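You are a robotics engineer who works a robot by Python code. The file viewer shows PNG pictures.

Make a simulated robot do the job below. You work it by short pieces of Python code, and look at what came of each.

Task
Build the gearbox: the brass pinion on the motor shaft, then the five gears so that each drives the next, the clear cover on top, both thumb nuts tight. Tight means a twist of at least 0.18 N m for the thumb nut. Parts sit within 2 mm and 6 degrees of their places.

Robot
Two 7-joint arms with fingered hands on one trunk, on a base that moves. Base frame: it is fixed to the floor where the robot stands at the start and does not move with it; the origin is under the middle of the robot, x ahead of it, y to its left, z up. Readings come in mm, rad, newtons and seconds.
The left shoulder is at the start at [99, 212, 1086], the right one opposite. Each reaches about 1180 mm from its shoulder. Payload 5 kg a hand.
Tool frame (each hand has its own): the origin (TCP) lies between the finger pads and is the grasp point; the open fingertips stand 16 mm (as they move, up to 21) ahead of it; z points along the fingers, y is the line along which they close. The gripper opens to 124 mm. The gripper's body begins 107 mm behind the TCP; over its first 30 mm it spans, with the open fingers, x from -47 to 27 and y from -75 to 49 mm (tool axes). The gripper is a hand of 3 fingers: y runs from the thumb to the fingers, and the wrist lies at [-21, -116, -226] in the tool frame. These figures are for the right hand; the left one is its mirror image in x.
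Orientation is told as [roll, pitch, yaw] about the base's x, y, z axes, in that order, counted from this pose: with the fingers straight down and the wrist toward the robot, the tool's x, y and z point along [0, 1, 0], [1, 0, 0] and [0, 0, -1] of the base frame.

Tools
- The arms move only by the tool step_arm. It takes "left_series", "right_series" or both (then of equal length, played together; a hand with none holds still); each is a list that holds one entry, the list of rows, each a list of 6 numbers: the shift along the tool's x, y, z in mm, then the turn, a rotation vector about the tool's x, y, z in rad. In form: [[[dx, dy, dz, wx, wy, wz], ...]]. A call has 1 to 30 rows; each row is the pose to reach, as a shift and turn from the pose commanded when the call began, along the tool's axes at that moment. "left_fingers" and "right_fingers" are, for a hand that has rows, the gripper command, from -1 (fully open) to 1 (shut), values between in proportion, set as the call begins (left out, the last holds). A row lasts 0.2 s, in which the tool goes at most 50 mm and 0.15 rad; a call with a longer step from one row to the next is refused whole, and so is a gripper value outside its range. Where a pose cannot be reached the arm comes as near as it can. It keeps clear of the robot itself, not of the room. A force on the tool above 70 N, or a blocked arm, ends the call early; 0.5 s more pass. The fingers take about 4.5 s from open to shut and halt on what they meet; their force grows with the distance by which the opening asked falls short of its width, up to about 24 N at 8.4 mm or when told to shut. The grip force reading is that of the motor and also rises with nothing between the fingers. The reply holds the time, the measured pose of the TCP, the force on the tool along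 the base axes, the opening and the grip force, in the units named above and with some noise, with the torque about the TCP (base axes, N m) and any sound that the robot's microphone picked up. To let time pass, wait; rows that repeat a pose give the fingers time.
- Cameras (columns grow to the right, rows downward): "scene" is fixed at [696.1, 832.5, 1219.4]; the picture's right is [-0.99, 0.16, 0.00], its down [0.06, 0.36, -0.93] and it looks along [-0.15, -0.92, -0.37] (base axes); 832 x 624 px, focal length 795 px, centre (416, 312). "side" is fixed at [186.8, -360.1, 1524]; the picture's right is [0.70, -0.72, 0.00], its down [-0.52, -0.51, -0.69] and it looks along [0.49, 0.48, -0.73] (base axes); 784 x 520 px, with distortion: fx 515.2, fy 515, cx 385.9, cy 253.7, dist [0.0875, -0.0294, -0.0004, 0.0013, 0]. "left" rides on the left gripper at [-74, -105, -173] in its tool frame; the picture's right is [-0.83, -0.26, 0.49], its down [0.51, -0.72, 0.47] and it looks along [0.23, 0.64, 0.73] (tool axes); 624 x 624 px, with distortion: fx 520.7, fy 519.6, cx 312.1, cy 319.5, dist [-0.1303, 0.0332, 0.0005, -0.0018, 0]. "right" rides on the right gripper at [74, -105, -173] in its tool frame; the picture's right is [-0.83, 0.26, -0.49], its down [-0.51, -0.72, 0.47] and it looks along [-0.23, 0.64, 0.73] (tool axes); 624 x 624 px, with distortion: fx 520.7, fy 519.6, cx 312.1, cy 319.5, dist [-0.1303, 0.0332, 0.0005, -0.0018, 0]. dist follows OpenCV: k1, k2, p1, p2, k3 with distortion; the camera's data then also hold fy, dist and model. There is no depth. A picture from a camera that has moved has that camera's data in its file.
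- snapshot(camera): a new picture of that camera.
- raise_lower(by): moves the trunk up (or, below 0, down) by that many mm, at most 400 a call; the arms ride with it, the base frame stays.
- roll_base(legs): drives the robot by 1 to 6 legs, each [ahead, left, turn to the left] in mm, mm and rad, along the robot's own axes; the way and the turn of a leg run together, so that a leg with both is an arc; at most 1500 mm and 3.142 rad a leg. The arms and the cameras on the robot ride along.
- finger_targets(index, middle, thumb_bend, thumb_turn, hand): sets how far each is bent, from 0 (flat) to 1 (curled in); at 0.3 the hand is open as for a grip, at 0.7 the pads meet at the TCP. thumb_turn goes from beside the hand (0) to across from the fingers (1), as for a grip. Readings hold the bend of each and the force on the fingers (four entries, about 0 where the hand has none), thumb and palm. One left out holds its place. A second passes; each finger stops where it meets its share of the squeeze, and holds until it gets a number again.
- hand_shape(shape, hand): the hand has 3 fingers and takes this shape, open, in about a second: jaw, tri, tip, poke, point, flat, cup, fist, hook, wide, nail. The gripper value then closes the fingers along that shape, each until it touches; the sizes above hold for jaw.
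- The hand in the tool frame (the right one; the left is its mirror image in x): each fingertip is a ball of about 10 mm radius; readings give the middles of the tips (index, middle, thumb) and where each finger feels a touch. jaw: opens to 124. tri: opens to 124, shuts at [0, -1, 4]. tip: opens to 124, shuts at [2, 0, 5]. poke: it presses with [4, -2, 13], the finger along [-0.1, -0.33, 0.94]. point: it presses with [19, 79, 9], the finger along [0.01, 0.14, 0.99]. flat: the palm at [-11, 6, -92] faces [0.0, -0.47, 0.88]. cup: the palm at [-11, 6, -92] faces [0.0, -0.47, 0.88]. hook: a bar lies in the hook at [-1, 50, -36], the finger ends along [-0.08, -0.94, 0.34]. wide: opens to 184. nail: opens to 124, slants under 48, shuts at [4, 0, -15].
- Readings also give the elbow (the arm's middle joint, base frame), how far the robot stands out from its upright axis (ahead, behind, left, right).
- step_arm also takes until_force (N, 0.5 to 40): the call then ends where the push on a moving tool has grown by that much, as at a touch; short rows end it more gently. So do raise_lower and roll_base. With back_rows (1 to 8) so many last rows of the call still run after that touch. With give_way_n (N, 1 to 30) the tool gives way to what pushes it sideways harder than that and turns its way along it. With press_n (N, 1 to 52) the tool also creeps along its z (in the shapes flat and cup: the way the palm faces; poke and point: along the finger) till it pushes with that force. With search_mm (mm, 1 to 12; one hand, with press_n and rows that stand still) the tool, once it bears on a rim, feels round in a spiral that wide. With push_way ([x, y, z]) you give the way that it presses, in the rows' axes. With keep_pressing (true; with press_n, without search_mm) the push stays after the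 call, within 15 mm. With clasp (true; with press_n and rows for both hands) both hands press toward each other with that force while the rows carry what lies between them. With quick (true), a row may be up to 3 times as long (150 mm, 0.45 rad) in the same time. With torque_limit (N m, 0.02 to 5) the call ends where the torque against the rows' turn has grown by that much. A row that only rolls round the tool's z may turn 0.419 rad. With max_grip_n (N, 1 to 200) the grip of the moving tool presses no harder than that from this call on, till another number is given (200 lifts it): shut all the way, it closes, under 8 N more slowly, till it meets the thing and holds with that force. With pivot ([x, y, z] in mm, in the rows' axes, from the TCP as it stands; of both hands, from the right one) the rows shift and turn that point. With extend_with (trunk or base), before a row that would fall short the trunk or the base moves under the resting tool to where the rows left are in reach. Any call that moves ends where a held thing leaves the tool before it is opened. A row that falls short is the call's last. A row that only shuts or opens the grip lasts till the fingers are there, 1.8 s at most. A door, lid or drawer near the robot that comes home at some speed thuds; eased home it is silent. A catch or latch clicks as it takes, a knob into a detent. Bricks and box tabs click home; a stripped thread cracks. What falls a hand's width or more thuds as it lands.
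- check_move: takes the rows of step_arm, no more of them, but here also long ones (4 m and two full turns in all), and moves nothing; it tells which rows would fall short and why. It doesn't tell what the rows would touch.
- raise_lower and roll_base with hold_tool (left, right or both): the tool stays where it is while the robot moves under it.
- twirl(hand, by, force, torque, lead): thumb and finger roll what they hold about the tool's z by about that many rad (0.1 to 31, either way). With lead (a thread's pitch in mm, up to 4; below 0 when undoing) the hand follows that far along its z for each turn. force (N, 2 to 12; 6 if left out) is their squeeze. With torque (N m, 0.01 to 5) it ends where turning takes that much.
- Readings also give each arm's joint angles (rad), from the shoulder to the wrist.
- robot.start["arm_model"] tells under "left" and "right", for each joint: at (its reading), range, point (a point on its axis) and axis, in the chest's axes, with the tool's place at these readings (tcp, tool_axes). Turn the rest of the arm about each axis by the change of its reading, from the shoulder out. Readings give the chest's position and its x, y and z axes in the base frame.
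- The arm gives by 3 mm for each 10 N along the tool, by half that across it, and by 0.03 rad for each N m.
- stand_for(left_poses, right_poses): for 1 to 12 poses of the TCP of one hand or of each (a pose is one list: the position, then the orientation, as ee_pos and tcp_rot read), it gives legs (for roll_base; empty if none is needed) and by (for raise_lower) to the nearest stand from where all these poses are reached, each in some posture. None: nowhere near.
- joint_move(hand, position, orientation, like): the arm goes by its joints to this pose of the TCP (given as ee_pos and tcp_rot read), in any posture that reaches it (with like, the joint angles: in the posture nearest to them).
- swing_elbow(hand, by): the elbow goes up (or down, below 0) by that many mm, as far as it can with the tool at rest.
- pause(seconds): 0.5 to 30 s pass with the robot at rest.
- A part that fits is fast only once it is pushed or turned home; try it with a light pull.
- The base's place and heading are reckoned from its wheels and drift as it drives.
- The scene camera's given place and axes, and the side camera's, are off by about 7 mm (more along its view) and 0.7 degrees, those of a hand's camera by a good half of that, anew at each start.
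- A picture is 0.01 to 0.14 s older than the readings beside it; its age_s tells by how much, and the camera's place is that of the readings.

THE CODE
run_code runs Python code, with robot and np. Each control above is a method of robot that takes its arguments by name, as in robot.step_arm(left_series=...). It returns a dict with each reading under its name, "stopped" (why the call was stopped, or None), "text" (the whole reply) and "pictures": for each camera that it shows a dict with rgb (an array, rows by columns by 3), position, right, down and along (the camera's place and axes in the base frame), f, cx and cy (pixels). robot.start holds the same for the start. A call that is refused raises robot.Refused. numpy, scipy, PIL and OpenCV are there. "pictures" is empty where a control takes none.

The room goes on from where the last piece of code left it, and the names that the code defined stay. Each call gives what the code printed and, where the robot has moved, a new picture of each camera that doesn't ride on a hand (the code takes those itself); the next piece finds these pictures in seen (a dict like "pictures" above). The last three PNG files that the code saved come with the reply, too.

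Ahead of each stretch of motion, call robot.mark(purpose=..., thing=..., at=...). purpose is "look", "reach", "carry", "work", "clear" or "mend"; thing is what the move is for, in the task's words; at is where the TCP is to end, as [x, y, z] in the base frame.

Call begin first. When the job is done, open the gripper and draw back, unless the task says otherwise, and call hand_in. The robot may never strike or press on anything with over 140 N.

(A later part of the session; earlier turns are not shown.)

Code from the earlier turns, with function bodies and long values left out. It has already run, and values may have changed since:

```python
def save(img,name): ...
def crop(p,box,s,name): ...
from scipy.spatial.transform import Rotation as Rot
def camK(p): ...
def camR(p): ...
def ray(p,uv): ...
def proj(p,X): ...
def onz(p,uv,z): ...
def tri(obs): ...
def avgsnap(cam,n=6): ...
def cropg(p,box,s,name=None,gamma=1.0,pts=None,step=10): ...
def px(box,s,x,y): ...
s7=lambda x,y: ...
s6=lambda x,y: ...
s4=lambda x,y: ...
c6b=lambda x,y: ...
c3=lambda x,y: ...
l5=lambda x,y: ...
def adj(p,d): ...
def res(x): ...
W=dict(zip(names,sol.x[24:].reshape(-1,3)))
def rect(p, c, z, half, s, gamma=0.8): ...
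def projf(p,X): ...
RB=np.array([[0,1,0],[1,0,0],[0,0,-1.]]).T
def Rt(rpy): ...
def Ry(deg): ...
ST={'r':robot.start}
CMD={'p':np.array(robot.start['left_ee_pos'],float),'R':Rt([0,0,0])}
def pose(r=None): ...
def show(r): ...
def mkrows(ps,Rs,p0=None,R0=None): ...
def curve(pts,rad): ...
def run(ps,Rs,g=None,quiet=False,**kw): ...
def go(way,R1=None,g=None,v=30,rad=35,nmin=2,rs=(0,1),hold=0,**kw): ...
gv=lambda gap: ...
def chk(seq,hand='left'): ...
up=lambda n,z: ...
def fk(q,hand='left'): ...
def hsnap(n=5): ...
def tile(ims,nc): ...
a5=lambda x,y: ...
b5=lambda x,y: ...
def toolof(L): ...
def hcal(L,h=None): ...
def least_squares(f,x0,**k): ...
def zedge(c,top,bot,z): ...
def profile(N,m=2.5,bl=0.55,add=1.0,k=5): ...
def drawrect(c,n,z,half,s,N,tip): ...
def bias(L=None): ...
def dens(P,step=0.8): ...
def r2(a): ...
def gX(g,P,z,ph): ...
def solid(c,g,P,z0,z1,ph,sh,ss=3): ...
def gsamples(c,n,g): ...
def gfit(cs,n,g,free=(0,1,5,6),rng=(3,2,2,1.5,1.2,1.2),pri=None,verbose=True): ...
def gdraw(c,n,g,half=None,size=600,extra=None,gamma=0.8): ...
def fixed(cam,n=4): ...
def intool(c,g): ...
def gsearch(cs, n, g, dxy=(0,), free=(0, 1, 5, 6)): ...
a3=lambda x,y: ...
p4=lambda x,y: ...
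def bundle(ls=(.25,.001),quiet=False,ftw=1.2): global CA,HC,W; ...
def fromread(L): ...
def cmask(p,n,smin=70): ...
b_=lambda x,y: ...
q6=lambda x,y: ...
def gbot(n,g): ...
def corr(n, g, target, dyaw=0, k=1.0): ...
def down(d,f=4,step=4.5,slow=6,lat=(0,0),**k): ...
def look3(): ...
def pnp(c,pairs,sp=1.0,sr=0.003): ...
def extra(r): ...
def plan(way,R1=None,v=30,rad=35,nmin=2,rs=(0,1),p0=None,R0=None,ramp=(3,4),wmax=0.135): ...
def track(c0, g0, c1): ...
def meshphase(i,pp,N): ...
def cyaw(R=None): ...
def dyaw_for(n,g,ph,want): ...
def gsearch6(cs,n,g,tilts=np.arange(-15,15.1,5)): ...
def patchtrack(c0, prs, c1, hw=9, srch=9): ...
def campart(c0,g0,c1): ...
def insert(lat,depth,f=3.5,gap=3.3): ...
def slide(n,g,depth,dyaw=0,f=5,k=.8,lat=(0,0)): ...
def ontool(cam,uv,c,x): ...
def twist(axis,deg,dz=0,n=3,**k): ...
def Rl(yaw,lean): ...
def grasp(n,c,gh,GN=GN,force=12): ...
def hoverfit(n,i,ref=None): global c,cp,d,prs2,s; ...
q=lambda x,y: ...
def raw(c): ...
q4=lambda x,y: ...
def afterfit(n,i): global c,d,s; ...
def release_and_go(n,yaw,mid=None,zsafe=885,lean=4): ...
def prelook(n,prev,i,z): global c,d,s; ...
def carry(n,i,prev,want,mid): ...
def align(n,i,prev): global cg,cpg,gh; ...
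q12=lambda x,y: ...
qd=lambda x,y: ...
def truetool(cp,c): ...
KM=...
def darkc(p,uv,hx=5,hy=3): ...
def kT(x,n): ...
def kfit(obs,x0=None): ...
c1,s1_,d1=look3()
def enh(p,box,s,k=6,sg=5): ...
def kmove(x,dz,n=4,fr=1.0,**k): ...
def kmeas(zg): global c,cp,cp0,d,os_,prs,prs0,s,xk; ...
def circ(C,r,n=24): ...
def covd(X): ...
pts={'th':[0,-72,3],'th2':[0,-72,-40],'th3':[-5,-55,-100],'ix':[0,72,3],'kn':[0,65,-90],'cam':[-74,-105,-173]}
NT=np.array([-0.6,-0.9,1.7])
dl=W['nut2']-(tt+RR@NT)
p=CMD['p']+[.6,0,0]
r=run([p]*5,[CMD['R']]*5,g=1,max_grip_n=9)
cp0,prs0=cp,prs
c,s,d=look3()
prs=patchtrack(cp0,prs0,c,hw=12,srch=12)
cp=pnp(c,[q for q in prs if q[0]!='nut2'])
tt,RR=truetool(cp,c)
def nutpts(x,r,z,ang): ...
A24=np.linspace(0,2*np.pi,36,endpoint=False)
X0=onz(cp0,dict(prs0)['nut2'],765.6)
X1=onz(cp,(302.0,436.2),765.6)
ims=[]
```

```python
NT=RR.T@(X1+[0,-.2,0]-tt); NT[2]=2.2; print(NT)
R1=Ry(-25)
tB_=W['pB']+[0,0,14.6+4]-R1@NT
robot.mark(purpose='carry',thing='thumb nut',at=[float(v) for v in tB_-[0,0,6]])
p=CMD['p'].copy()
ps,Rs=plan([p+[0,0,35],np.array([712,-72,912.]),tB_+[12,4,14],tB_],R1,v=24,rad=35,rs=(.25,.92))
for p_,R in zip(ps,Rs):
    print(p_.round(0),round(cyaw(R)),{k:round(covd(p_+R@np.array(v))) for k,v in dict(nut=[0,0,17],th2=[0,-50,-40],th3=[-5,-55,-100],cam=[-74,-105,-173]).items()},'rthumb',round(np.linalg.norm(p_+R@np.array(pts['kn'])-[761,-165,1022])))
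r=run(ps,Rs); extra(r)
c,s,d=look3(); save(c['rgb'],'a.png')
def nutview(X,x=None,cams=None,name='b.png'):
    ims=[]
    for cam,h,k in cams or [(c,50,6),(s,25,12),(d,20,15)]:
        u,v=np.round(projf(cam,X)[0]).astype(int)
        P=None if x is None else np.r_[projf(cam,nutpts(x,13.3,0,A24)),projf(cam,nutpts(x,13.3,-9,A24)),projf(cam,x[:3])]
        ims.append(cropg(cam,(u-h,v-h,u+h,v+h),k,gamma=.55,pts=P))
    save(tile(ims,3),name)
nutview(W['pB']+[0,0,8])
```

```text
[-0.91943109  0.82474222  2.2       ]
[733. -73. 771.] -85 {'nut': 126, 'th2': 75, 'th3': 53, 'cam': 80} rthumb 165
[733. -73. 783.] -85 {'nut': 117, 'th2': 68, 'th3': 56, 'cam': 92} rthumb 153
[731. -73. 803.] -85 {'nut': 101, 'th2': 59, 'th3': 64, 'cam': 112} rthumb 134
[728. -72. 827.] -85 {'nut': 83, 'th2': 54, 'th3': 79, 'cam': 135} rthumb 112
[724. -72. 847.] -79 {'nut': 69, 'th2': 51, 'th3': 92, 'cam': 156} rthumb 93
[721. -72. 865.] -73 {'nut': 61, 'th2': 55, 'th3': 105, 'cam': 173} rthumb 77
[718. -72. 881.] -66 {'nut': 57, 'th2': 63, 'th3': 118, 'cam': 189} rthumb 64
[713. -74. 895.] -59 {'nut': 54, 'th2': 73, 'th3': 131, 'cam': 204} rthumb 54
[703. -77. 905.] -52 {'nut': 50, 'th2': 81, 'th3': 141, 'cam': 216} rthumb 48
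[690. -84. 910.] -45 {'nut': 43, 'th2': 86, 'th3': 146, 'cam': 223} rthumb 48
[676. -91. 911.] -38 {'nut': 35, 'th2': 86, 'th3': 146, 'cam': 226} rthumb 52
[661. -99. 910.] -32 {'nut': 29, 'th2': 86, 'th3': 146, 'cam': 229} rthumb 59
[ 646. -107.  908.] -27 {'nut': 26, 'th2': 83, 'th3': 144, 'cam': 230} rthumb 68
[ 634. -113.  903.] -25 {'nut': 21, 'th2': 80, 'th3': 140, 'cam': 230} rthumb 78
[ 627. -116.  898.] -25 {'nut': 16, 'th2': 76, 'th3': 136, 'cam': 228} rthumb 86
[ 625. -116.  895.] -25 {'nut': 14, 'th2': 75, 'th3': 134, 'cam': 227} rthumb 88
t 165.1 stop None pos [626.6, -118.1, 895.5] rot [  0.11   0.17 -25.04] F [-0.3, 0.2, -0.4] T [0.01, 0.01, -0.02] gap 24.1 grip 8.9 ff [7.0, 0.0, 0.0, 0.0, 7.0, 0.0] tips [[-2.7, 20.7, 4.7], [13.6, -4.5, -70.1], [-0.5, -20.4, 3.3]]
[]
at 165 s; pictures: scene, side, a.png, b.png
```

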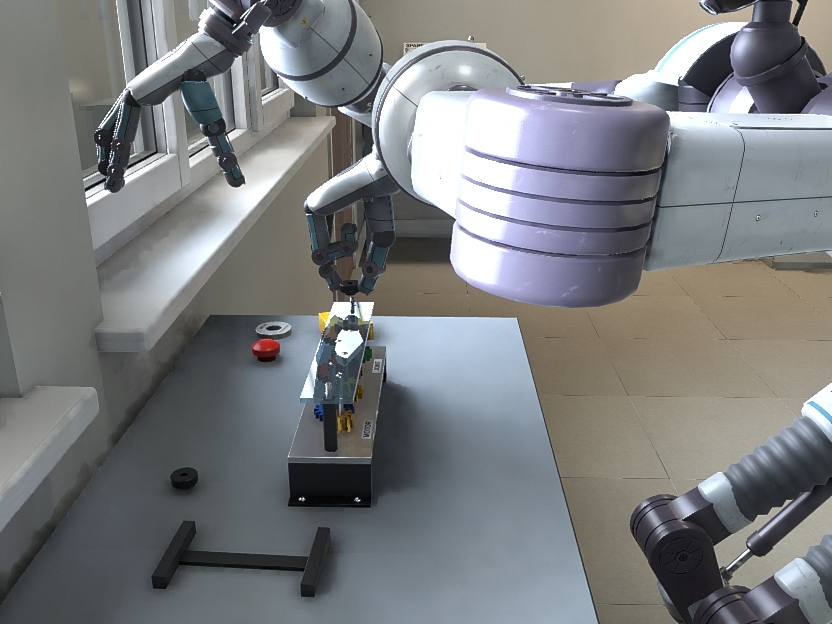

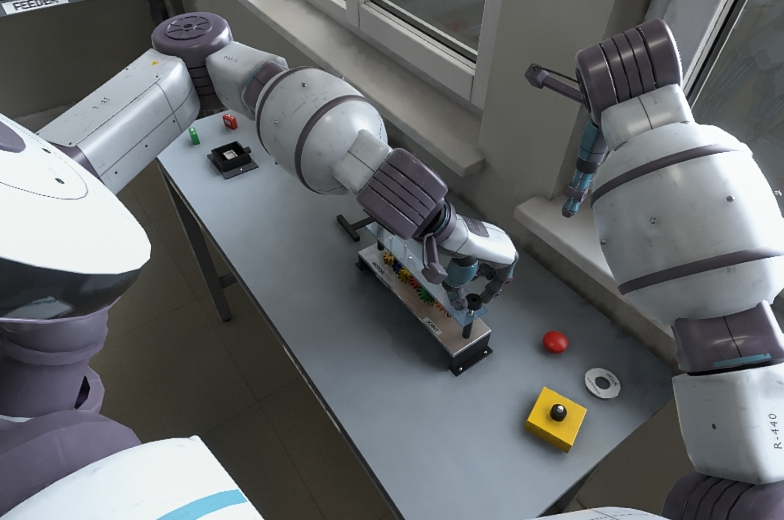

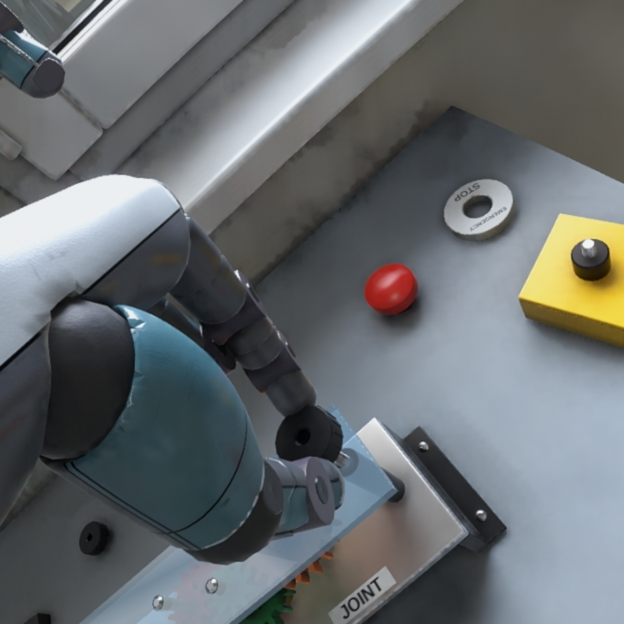

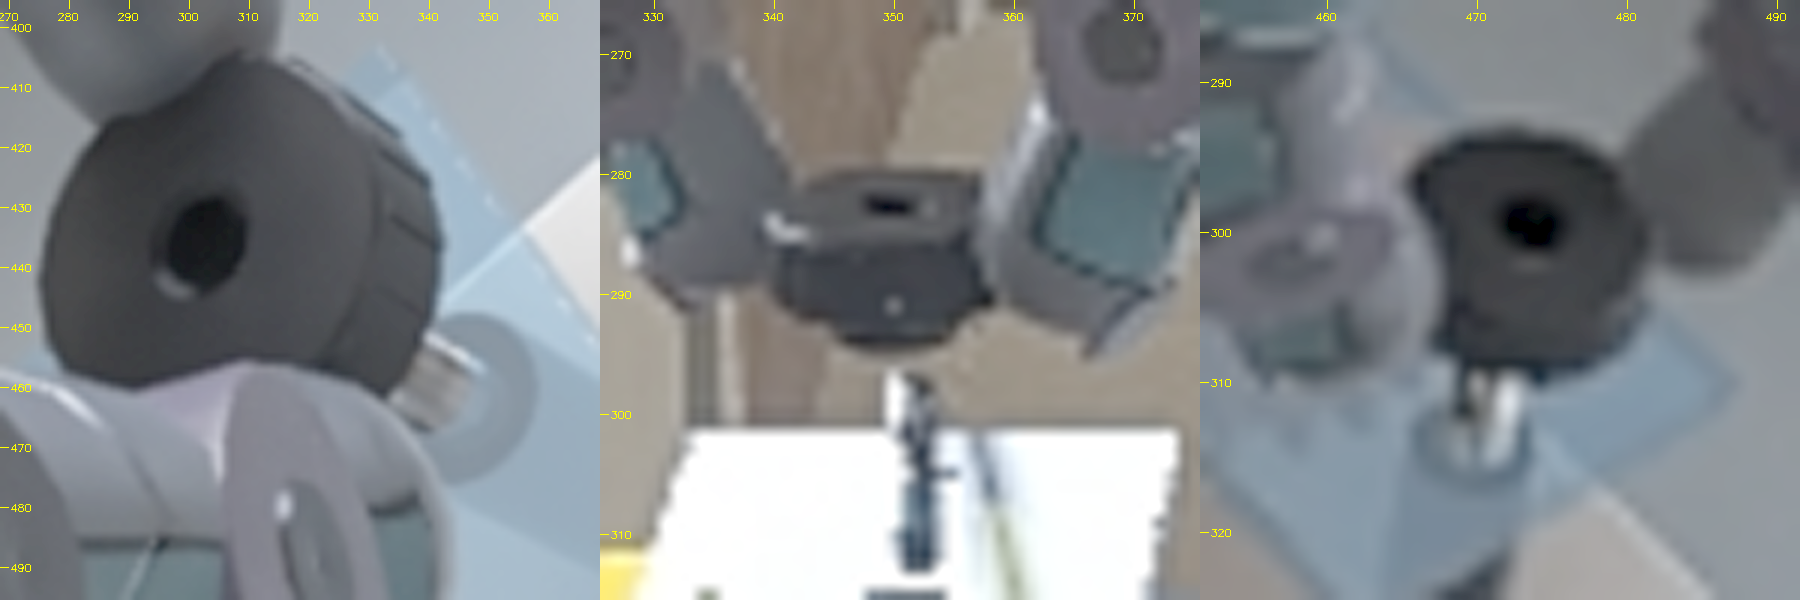

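```python
X,e=tri([(s,(349.8,282.5)),(d,(473.85,299.5))]); print(X,e,X-W['pB'])
ims=[]
names=['s3','s4','j0','j1','j3','ring','nut1','cB1','cB2']
for n in names:
    u,v=np.round(projf(c,W[n])[0]).astype(int); u=min(u,603);v=min(v,603); ims.append(cropg(c,(u-20,v-20,u+20,v+20),9,gamma=.7,pts=projf(c,W[n]))); print(n,projf(c,W[n])[0].round(1))
save(tile(ims,5),'a.png')
```

```text
[ 627.16751999 -117.50575348  894.72513677] [0.42878397979855065, 0.42878397979885996] [ 1.95478091  0.037992   20.09925732]
s3 [157.7 602. ]
s4 [211.5 584.5]
j0 [386.3 565.9]
j1 [396.8 581.7]
j3 [328.7 612.8]
ring [477.3 206.3]
nut1 [ 89.9 537.3]
cB1 [464.5 530.5]
cB2 [374.9 417.5]
at 165 s; pictures: a.png
```

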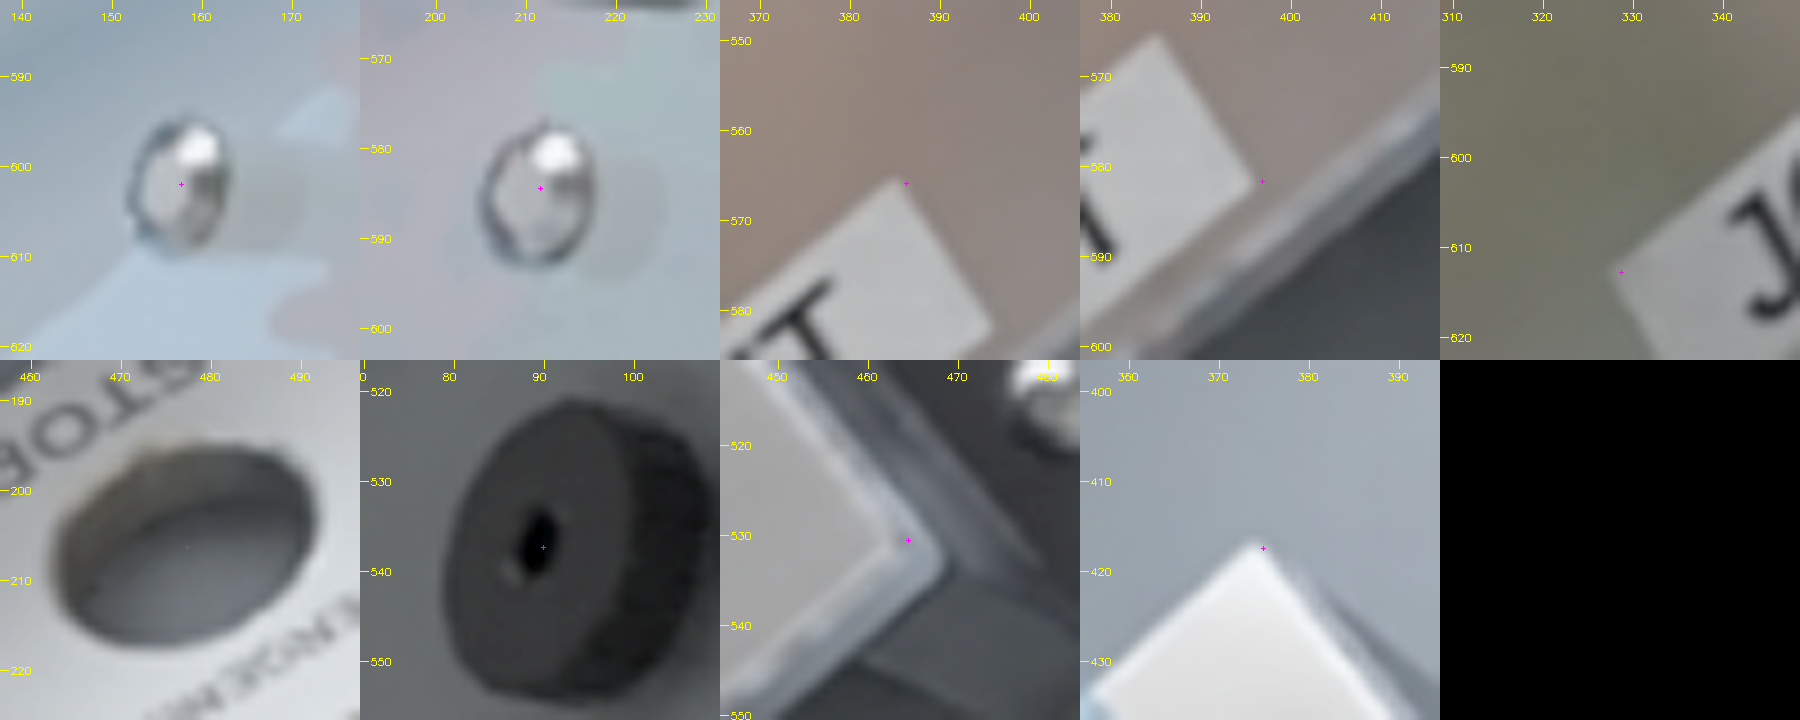

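```python
prs=[('s3',(156.4,602.5)),('s4',(210.2,585.1)),('j0',(385.3,565.2)),('j1',(396.1,582.0)),('j3',(327.3,612.6)),('ring',(477.2,206.2)),('nut1',(88.7,536.9))]
cp=pnp(c,prs); tt,RR=truetool(cp,c); print(tt,tt+RR@NT-W['pB'])
X,e=tri([(s,(349.8,282.5)),(d,(473.85,299.5)),(cp,(301.9,436.0))]); print(X,e,X-W['pB'],RR.T@(X-tt))
x=np.r_[X,0,0]
ims=[]
for cam,h,k in [(cp,50,6),(s,25,12),(d,20,15)]:
    u,v=np.round(projf(cam,W['pB']+[0,0,8])[0]).astype(int)
    P=np.r_[projf(cam,nutpts(x,13.3,0,A24)),projf(cam,nutpts(x,13.3,-9,A24)),projf(cam,nutpts(x,7,-14.6,A24[::2])),projf(cam,x[:3]),projf(cam,circ(W['pB']-[0,0,16.2],7)),projf(cam,W['pB'])]
    ims.append(cropg(cam,(u-h,v-h,u+h,v+h),k,gamma=.55,pts=P))
save(tile(ims,3),'a.png')
```

```text
pnp [ 0.41 -0.22 -0.31] [-0.5  1.9  0.7] [-0.  -0.4  0.1 -0.5  0.   0.8 -0.3 -0.1  0.4  0.3 -0.3 -0.2  0.1  0.1]
[ 626.74285718 -116.30048405  896.49863729] [ 1.88270354  0.07227843 19.66594213]
[ 626.99920512 -117.51442916  894.59545074] [0.22573934731710857, 0.6351087580014732, 0.41150134226525387] [ 1.78646604  0.02931632 19.96957129] [-0.99808013  0.75412302  1.89647846]
at 165 s; pictures: a.png
```

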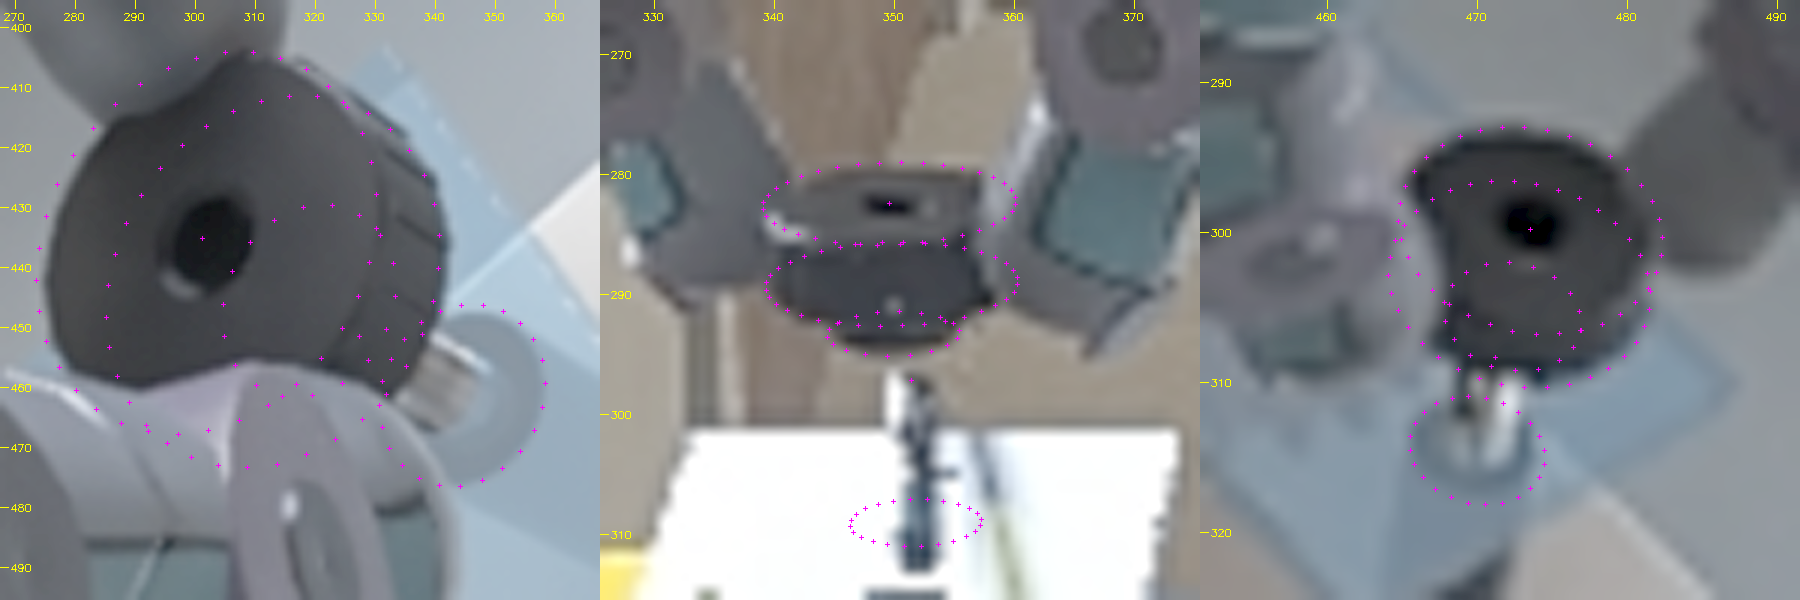

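```python
NT=np.array([-1.0,0.8,1.9])
def nutoff(stud):
    global c,s,d,cp,prs,cp0,prs0,tt,RR
    cp0,prs0=cp,prs
    c,s,d=look3(); prs=patchtrack(cp0,prs0,c,hw=12,srch=10); cp=pnp(c,prs); tt,RR=truetool(cp,c)
    o=tt+RR@NT-W[stud]; print('off',o.round(2)); return o
p=CMD['p'].copy()
r=run([p+[-.7,0,-.8],p+[-1.35,0,-2.4],p+[-1.35,0,-3.6]],[CMD['R']]*3,until_force=2.5)
o=nutoff('pB')
if np.abs(o[:2]).max()<0.6:
    p=CMD['p'].copy(); zs=np.arange(1,11)*1.0
    r=run([p+[0,0,-z] for z in zs],[CMD['R']]*len(zs),until_force=2.5); extra(r)
    o=nutoff('pB')
nutview(W['pB']+[0,0,8],np.r_[tt+RR@NT,0,0],[(cp,50,6),(s,25,12),(d,20,15)])
```

```text
t 166.1 stop None pos [624.2, -117.4, 890.9] rot [  0.11   0.23 -25.04] F [-0.7, -0.9, -0.3] T [-0.01, 0.0, -0.02] gap 24.1 grip 9.0 ff [6.9, 0.0, 0.1, 0.0, 7.0, 0.0] tips [[-2.7, 20.7, 4.7], [13.6, -4.5, -70.1], [-0.5, -20.4, 3.3]]
tracked ['s3', 's4', 'j0', 'j1', 'ring', 'nut1']
pnp [0.95 0.11 0.56] [-0.9 -0.2  1.3] [ 0.  -0.3 -0.  -0.4  0.2  0.9 -0.1 -0.1 -0.3 -0.3  0.1  0.2]
off [ 0.58  0.29 15.18]
t 168.7 stop stopped in row 10 (left hand): the force on the tool changed by as much as was asked; the commanded pose now lies on the row's line, as far along as the tool got pos [625.4, -118.2, 883.9] rot [  0.11   0.17 -25.04] F [0.9, -0.9, 1.8] T [-0.02, -0.01, -0.02] gap 23.4 grip 9.4 ff [7.8, 0.0, 0.0, 0.1, 7.0, 0.0] tips [[-2.7, 20.7, 4.7], [13.6, -4.5, -70.1], [-0.5, -20.4, 3.3]]
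["stopped in row 10 (left hand): the force on the tool changed by as much as was asked; the commanded pose now lies on the row's line, as far along as the tool got"]
tracked ['s3', 's4', 'j0', 'j1', 'ring', 'nut1']
pnp [ 0.45 -0.34  0.29] [-1.5  1.  -0.5] [ 0.  -0.4  0.1 -0.3  0.1  1.  -0.1 -0.2 -0.2 -0.3  0.1  0.2]
off [0.19 0.23 8.14]
at 169 s; pictures: scene, side, b.png
```

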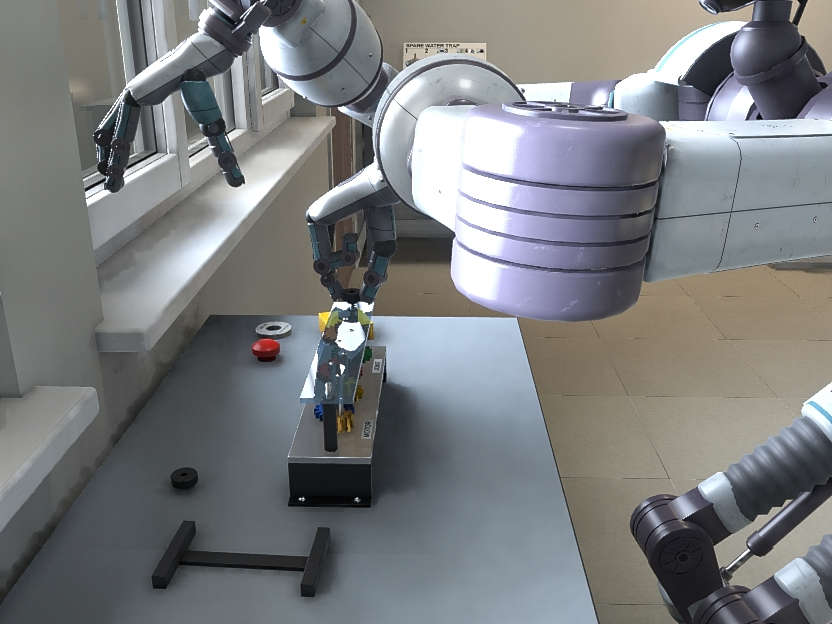

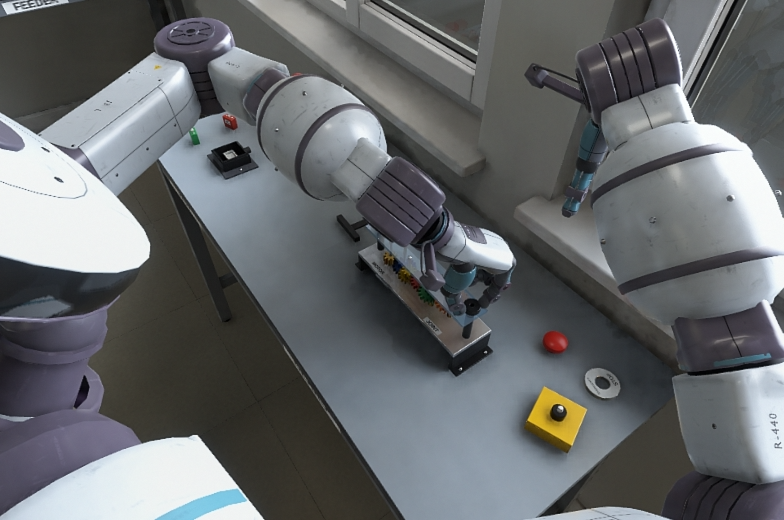

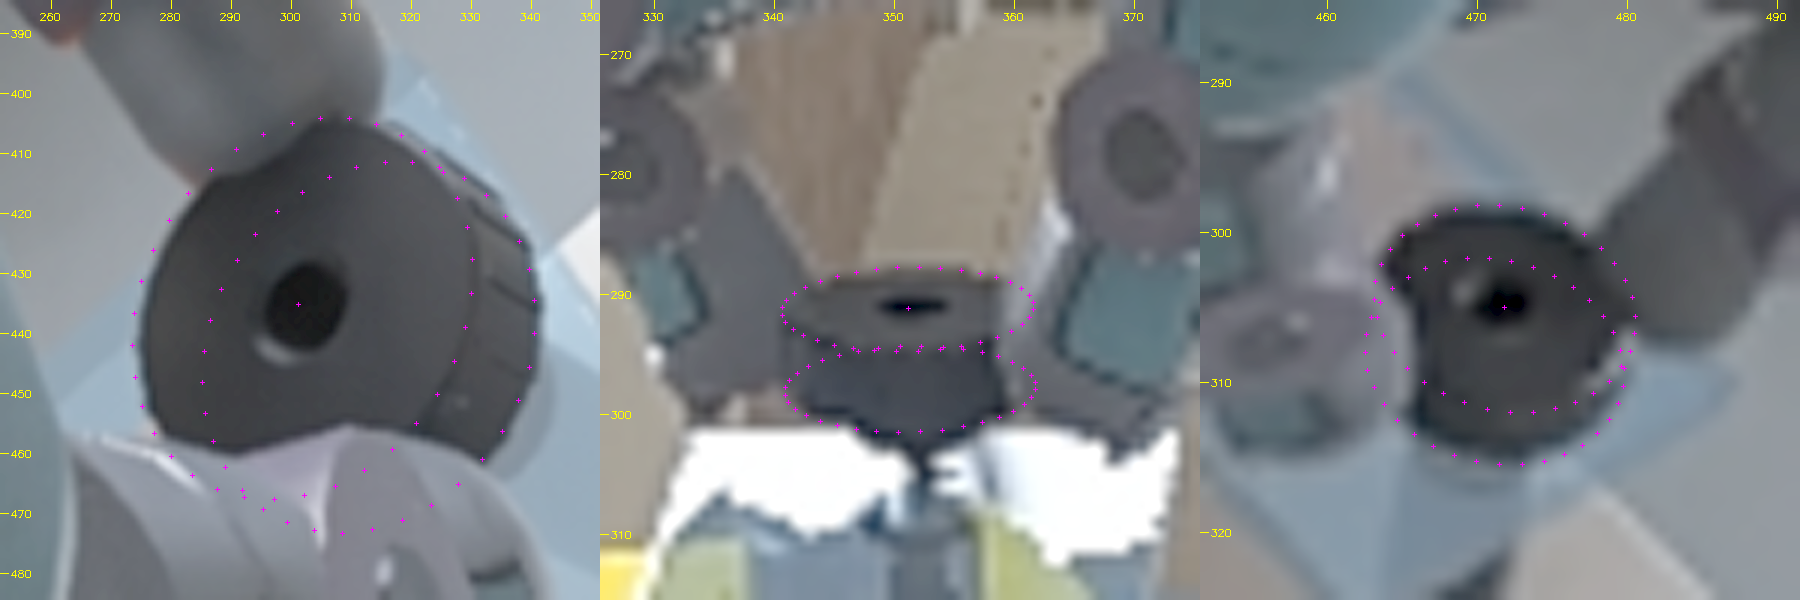

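```python
robot.mark(purpose='work',thing='thumb nut',at=[625.2,-118.0,880])
r=robot.twirl(hand='left',by=6.28,force=6,torque=0.12,lead=1.0); ST['r']=r; CMD['p'],CMD['R']=pose(r); show(r); extra(r); print(r.keys())
o=nutoff('pB')
nutview(W['pB']+[0,0,8],np.r_[W['pB']+[0,0,8.2],0,0],[(cp,50,6),(s,25,12),(d,20,15)])
```

```text
t 191.2 stop None pos [624.5, -116.9, 883.0] rot [  0.11   0.23 -25.04] F [-0.3, 0.1, 0.6] T [-0.01, -0.01, -0.02] gap 33.8 grip 0.1 ff [0.1, 0.1, 0.0, 0.0, 0.0, 0.1] tips [[-2.3, 26.1, 4.8], [13.4, -4.3, -61.1], [0.5, -24.8, 3.1]]
['fingers rolled: 6.283', 'strokes: 11']
dict_keys(['stopped', 'text', 'time_s', 'left_ee_pos', 'left_tcp_rot', 'left_wrist_force', 'left_torque', 'left_finger_gap', 'left_gripper_force', 'left_shape', 'left_bend', 'left_finger forces', 'left_fingertips', 'left_joint angles', 'left_elbow', 'right_ee_pos', 'right_tcp_rot', 'right_wrist_force', 'right_torque', 'right_finger_gap', 'right_gripper_force', 'right_shape', 'right_bend', 'right_finger forces', 'right_fingertips', 'right_joint angles', 'right_elbow', 'trunk travel left (down, up)', 'robot x, y, heading', 'stands out', 'chest position', 'chest axes', 'fingers rolled', 'strokes', 'pictures'])
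tracked ['s3', 'j0', 'j1', 'ring', 'nut1']
pnp [ 1.24  0.74 -0.18] [ 0.4 -0.  -0.6] [ 0.1 -0.7  0.1  1.1 -0.1 -0.3 -0.3 -0.2  0.1  0.1]
off [0.25 0.42 6.81]
at 191 s; pictures: scene, side, b.png
```

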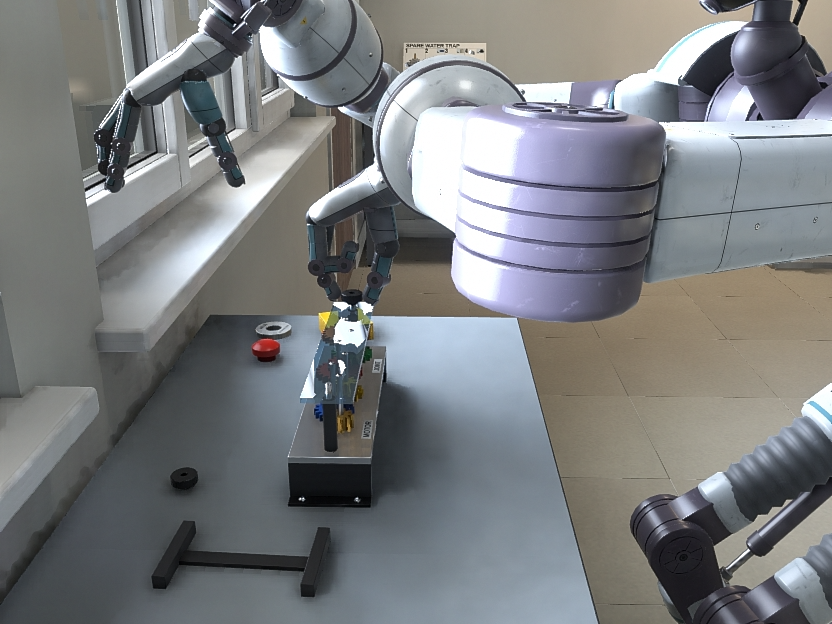

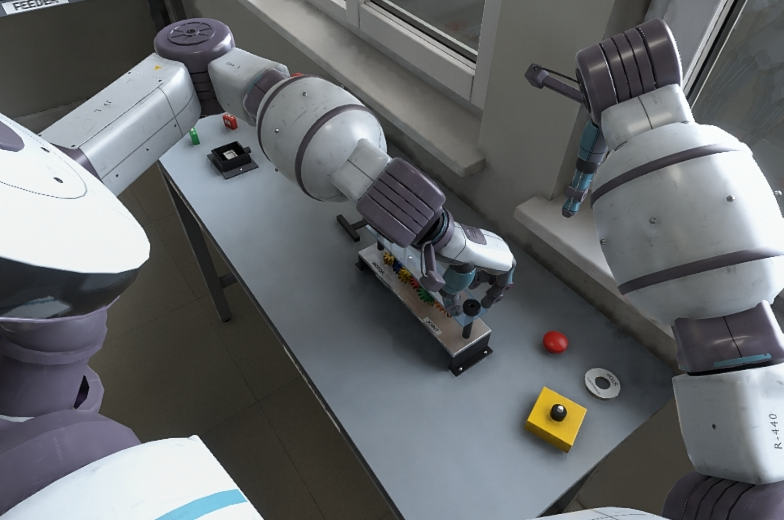

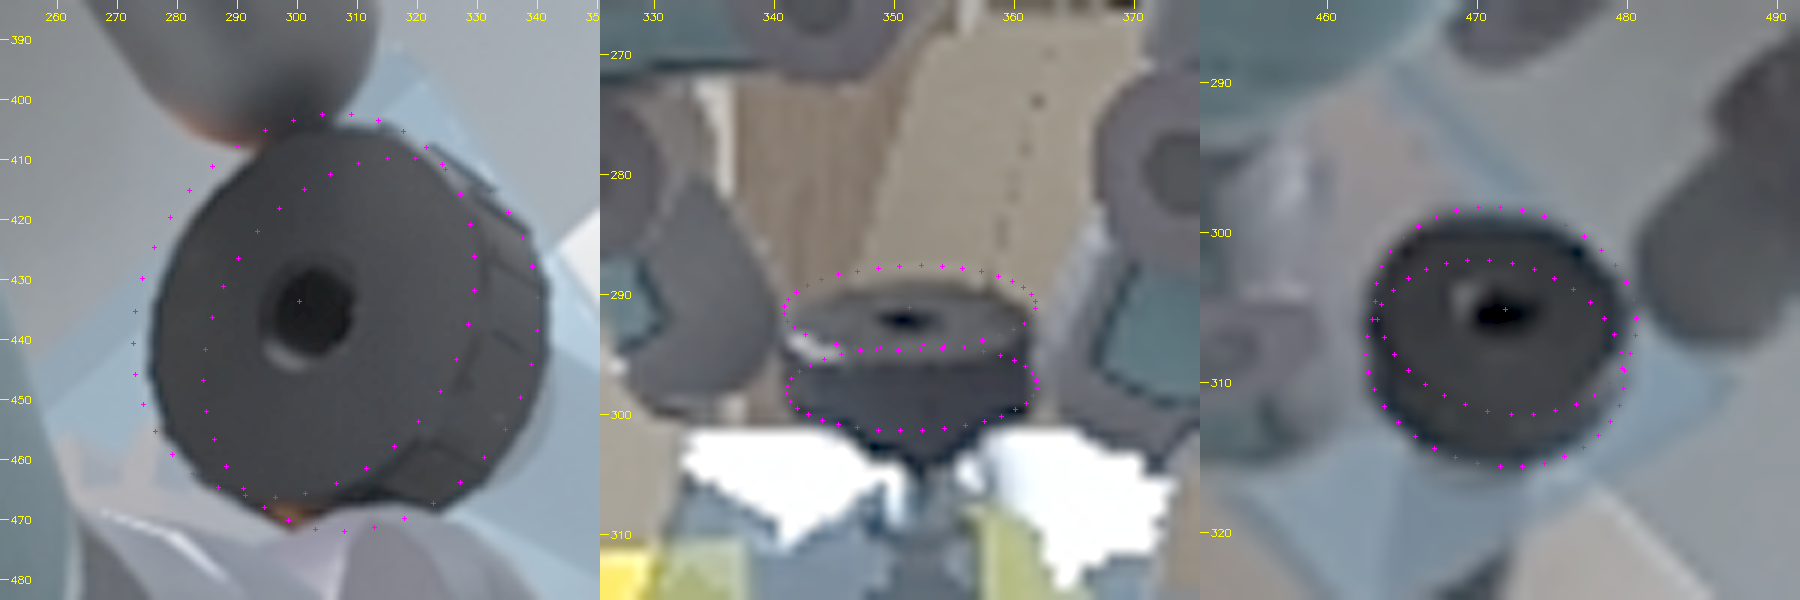

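```python
r=robot.twirl(hand='left',by=17,force=6,torque=0.27,lead=1.25); ST['r']=r; CMD['p'],CMD['R']=pose(r); show(r); extra(r)
o=nutoff('pB')
nutview(W['pB']+[0,0,4],np.r_[W['pB']+[0,0,4.0],0,0],[(cp,50,6),(s,25,12),(d,20,15)])
```

```text
t 278.1 stop None pos [620.4, -122.8, 879.8] rot [  0.92  -0.29 -36.78] F [-0.1, -0.2, -0.6] T [0.01, 0.01, 0.03] gap 31.5 grip 0.0 ff [0.0, 0.0, 0.1, 0.1, 0.0, 0.0] tips [[-1.2, 26.9, 4.7], [12.8, -4.6, -57.0], [0.0, -27.0, 4.2]]
['fingers rolled: 17.0', 'strokes: 26']
tracked ['j0', 'j1', 'ring']
pnp [ 0.29  0.49 -0.3 ] [ 1.2 -0.3  1.7] [ 0.2  0.8 -0.2 -0.7 -0.   0. ]
off [-4.44 -6.68  4.61]
at 278 s; pictures: scene, side, b.png
```

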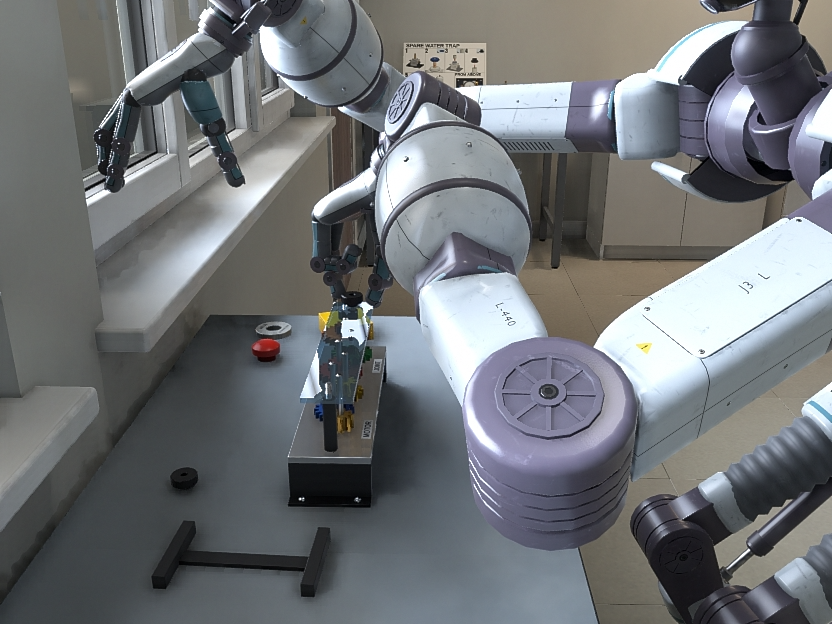

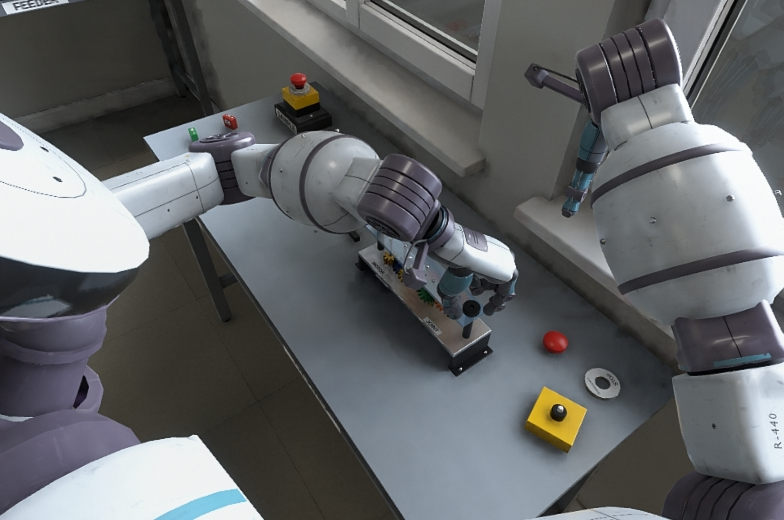

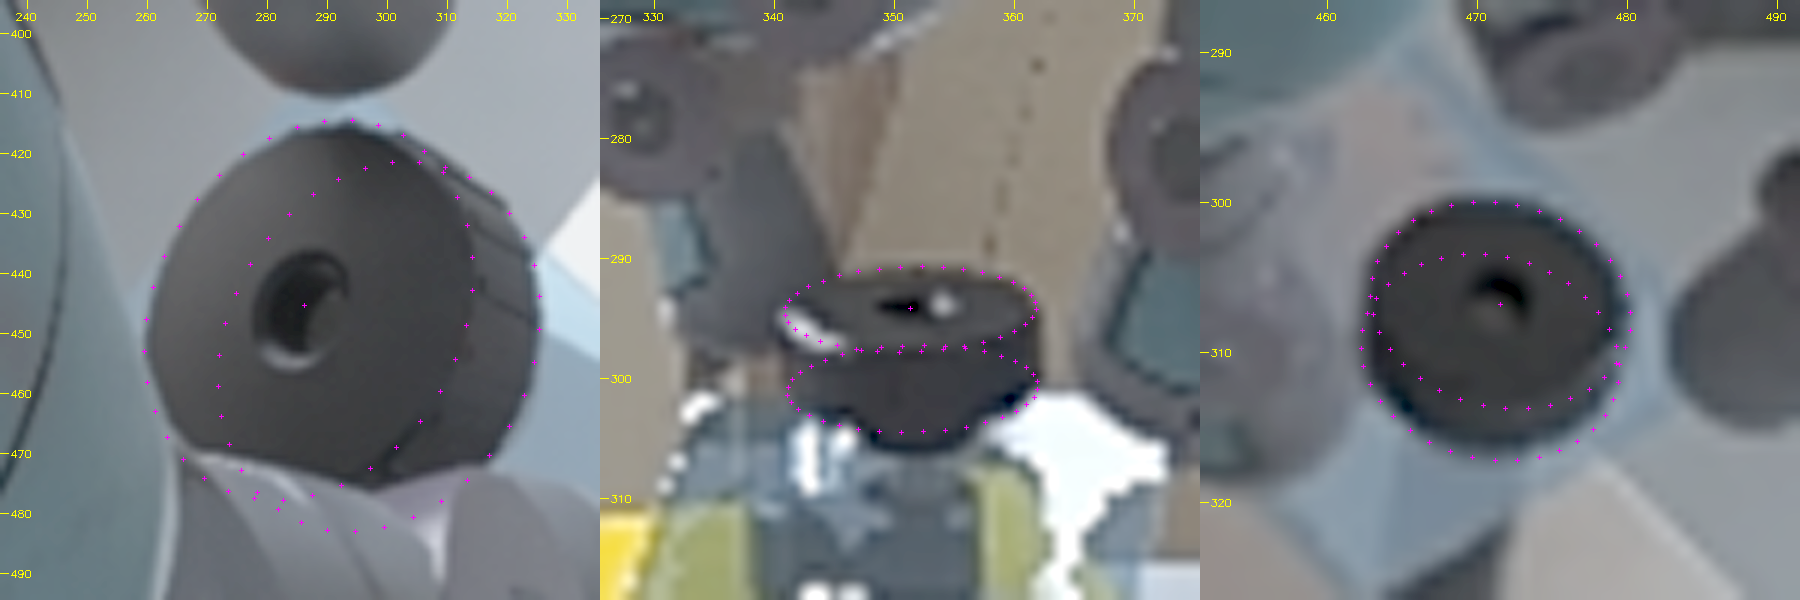

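```python
print(r['text'])
df=np.abs(d['rgb'].astype(int)-d1['rgb'].astype(int)).max(2)
save(np.clip(df*3,0,255),'a.png')
save(c['rgb'],'b.png')
cropg(d,(330,190,510,380),6,'c.png',pts=[projf(d,KM[n])[0] for n in KM]+[projf(d,W[n])[0] for n in ['cA1','cA2','cB1','cB2','j0','j1','j2','j3']])
print(RR.T@(W['pB']+[0,0,4.1]-tt))
```

```text
time_s: 278.1
left_ee_pos: [620.4, -122.8, 879.8]
left_tcp_rot: [0.016, -0.005, -0.642]
left_wrist_force: [-0.1, -0.2, -0.6]
left_mean force: [-2.71, -2.81, 0.89]
left_torque: [0.01, 0.01, 0.03]
left_finger_gap: 31.5
left_gripper_force: 0.0
left_shape: tip
left_bend: [0.59, 0.93, 0.6, 1.0]
left_finger forces: [0.0, 0.0, 0.1, 0.1, 0.0, 0.0]
left_fingertips: [[-1.2, 26.9, 4.7], [12.8, -4.6, -57.0], [0.0, -27.0, 4.2]]
left_joint angles: [1.829, 0.403, -1.145, 2.14, 0.874, -1.59, 0.864]
left_elbow: [525.9, 368.3, 932.7]
right_ee_pos: [833.2, -164.8, 1023.7]
right_tcp_rot: [0.0, 0.001, 0.001]
right_wrist_force: [0.4, 0.3, -0.9]
right_mean force: [-0.15, -0.04, 0.09]
right_torque: [0.01, 0.03, 0.0]
right_finger_gap: 123.8
right_gripper_force: 0.0
right_shape: jaw
right_bend: [0.3, 0.3, 0.3, 0.97]
right_finger forces: [0.0, 0.0, 0.0, 0.0, 0.0, 0.0]
right_fingertips: [[9.0, 70.9, 4.3], [-16.5, 72.1, 5.4], [0.1, -71.9, 2.3]]
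right_joint angles: [2.033, 0.702, -0.984, 1.763, -2.154, 1.665, -2.292]
right_elbow: [481.7, -498.5, 1043.2]
trunk travel left (down, up): [-276.0, 288.0]
robot x, y, heading: [0.7, -0.6, 0.002]
stands out: [930.0, 297.0, 453.0, 593.0]
chest position: [82.4, 0.5, 1099.1]
chest axes: [[0.808, 0.0001, -0.5892], [-0.0001, 1.0, 0.0], [0.5892, 0.0, 0.808]]
fingers rolled: 17.0
strokes: 26
[7.00252817 0.36214081 2.55055213]
at 278 s; pictures: a.png, b.png, c.png
```

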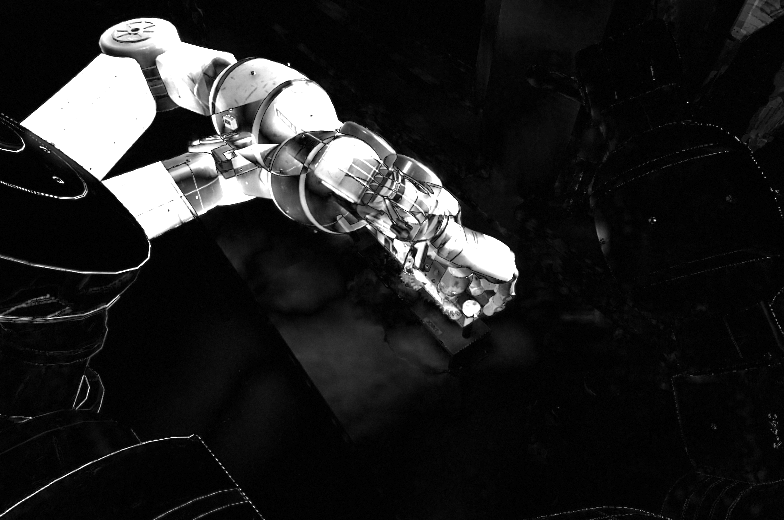

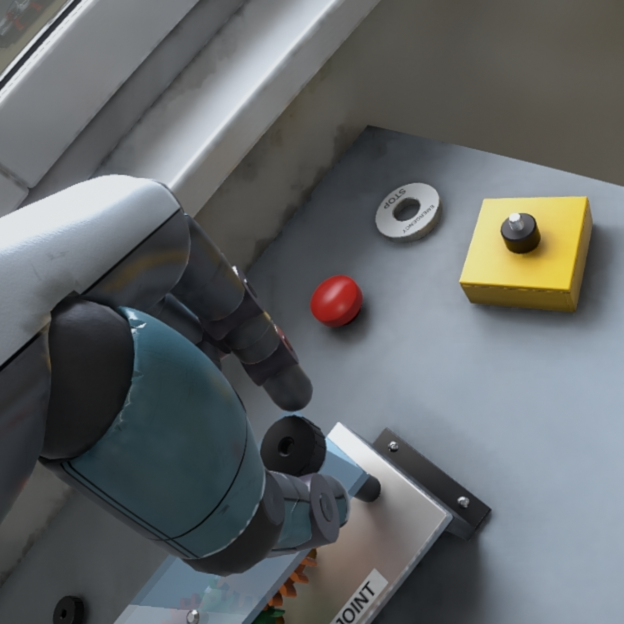

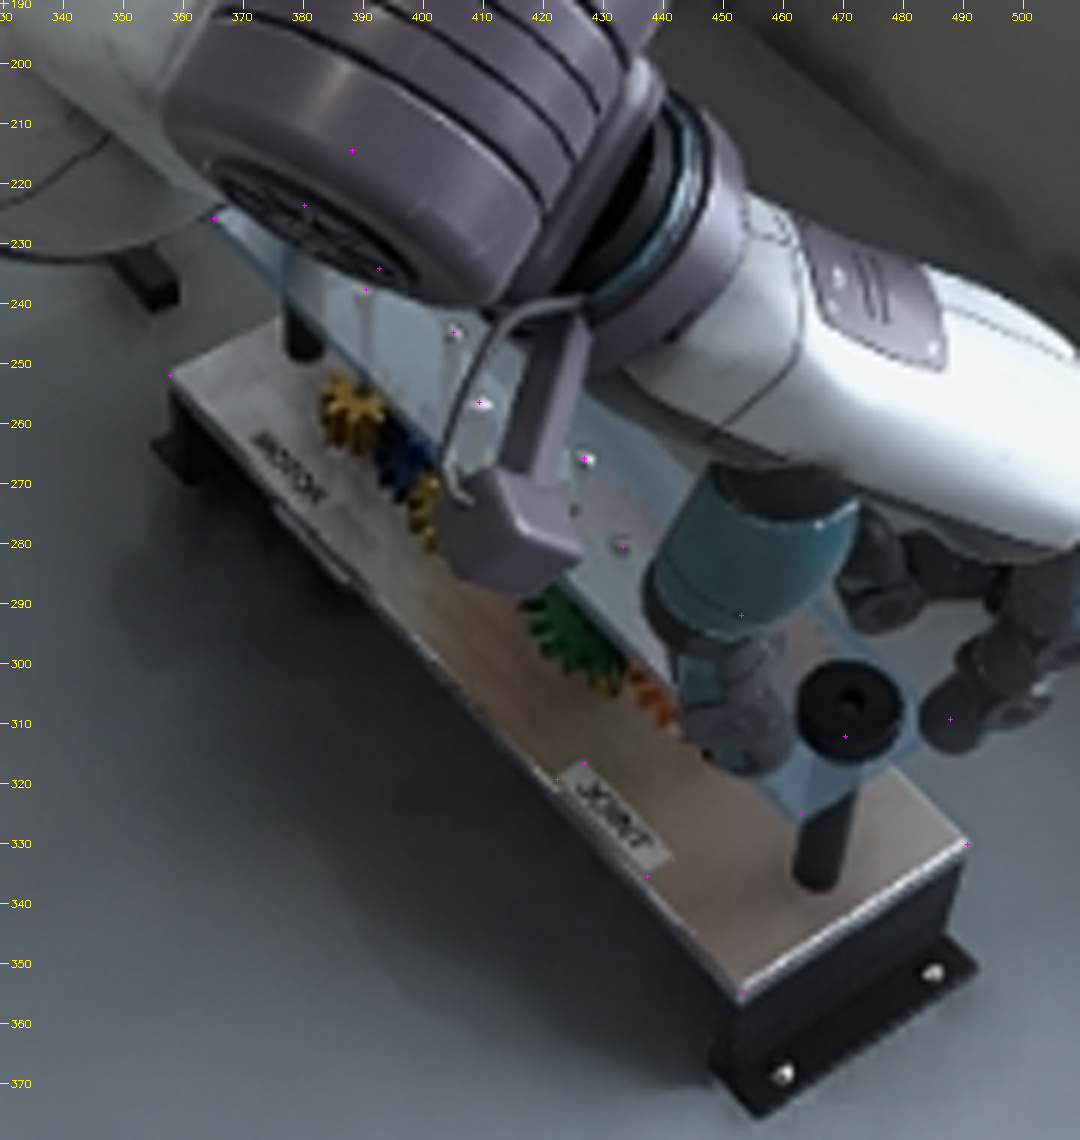

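```python
robot.mark(purpose='work',thing='thumb nut',at=[625.2,-117.8,879.5])
def goto_true(Pw,Ptool,R1,n=4,**k):
    # move so that the tool point Ptool lands on the world point Pw, allowing for the measured pose error
    err=tt-pose()[0]; p1=Pw-R1@Ptool-err
    w=Rot.from_matrix(CMD['R'].T@R1).as_rotvec(); a=(1-np.cos(np.pi*np.arange(1,n+1)/n))/2
    return run([CMD['p']+(p1-CMD['p'])*q for q in a],[CMD['R']@Rot.from_rotvec(w*q).as_matrix() for q in a],**k)
r=goto_true(W['pB']+[0,0,4.1],np.array([-1.0,0.3,1.8]),Ry(-25),4,until_force=4)
cp,prs=cp0,prs0
o=nutoff('pB'); print(RR.T@(W['pB']+[0,0,4.1]-tt), CMD['p'])
nutview(W['pB']+[0,0,4],np.r_[W['pB']+[0,0,4.1],0,0],[(cp,50,6),(s,25,12),(d,20,15)])
```

```text
t 279.5 stop None pos [625.9, -117.5, 879.5] rot [ -0.11   0.   -25.04] F [-0.1, -0.1, -0.3] T [0.01, 0.01, 0.01] gap 31.6 grip 0.1 ff [0.0, 0.1, 0.0, 0.0, 0.0, 0.1] tips [[-1.2, 26.9, 4.7], [12.8, -4.6, -57.0], [0.0, -27.0, 4.2]]
tracked ['s3', 'j0', 'j1', 'ring', 'nut1']
pnp [ 0.22  0.47 -0.27] [0.9 1.1 2.5] [ 0.1 -0.7  0.2  1.2 -0.  -0.3 -0.4 -0.2 -0.   0.2]
off [ 1.14 -0.24  3.4 ]
[-1.26178787 -0.33009409  1.19477173] [ 625.06005054 -116.34063981  879.17235058]
at 279 s; pictures: scene, side, b.png
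```

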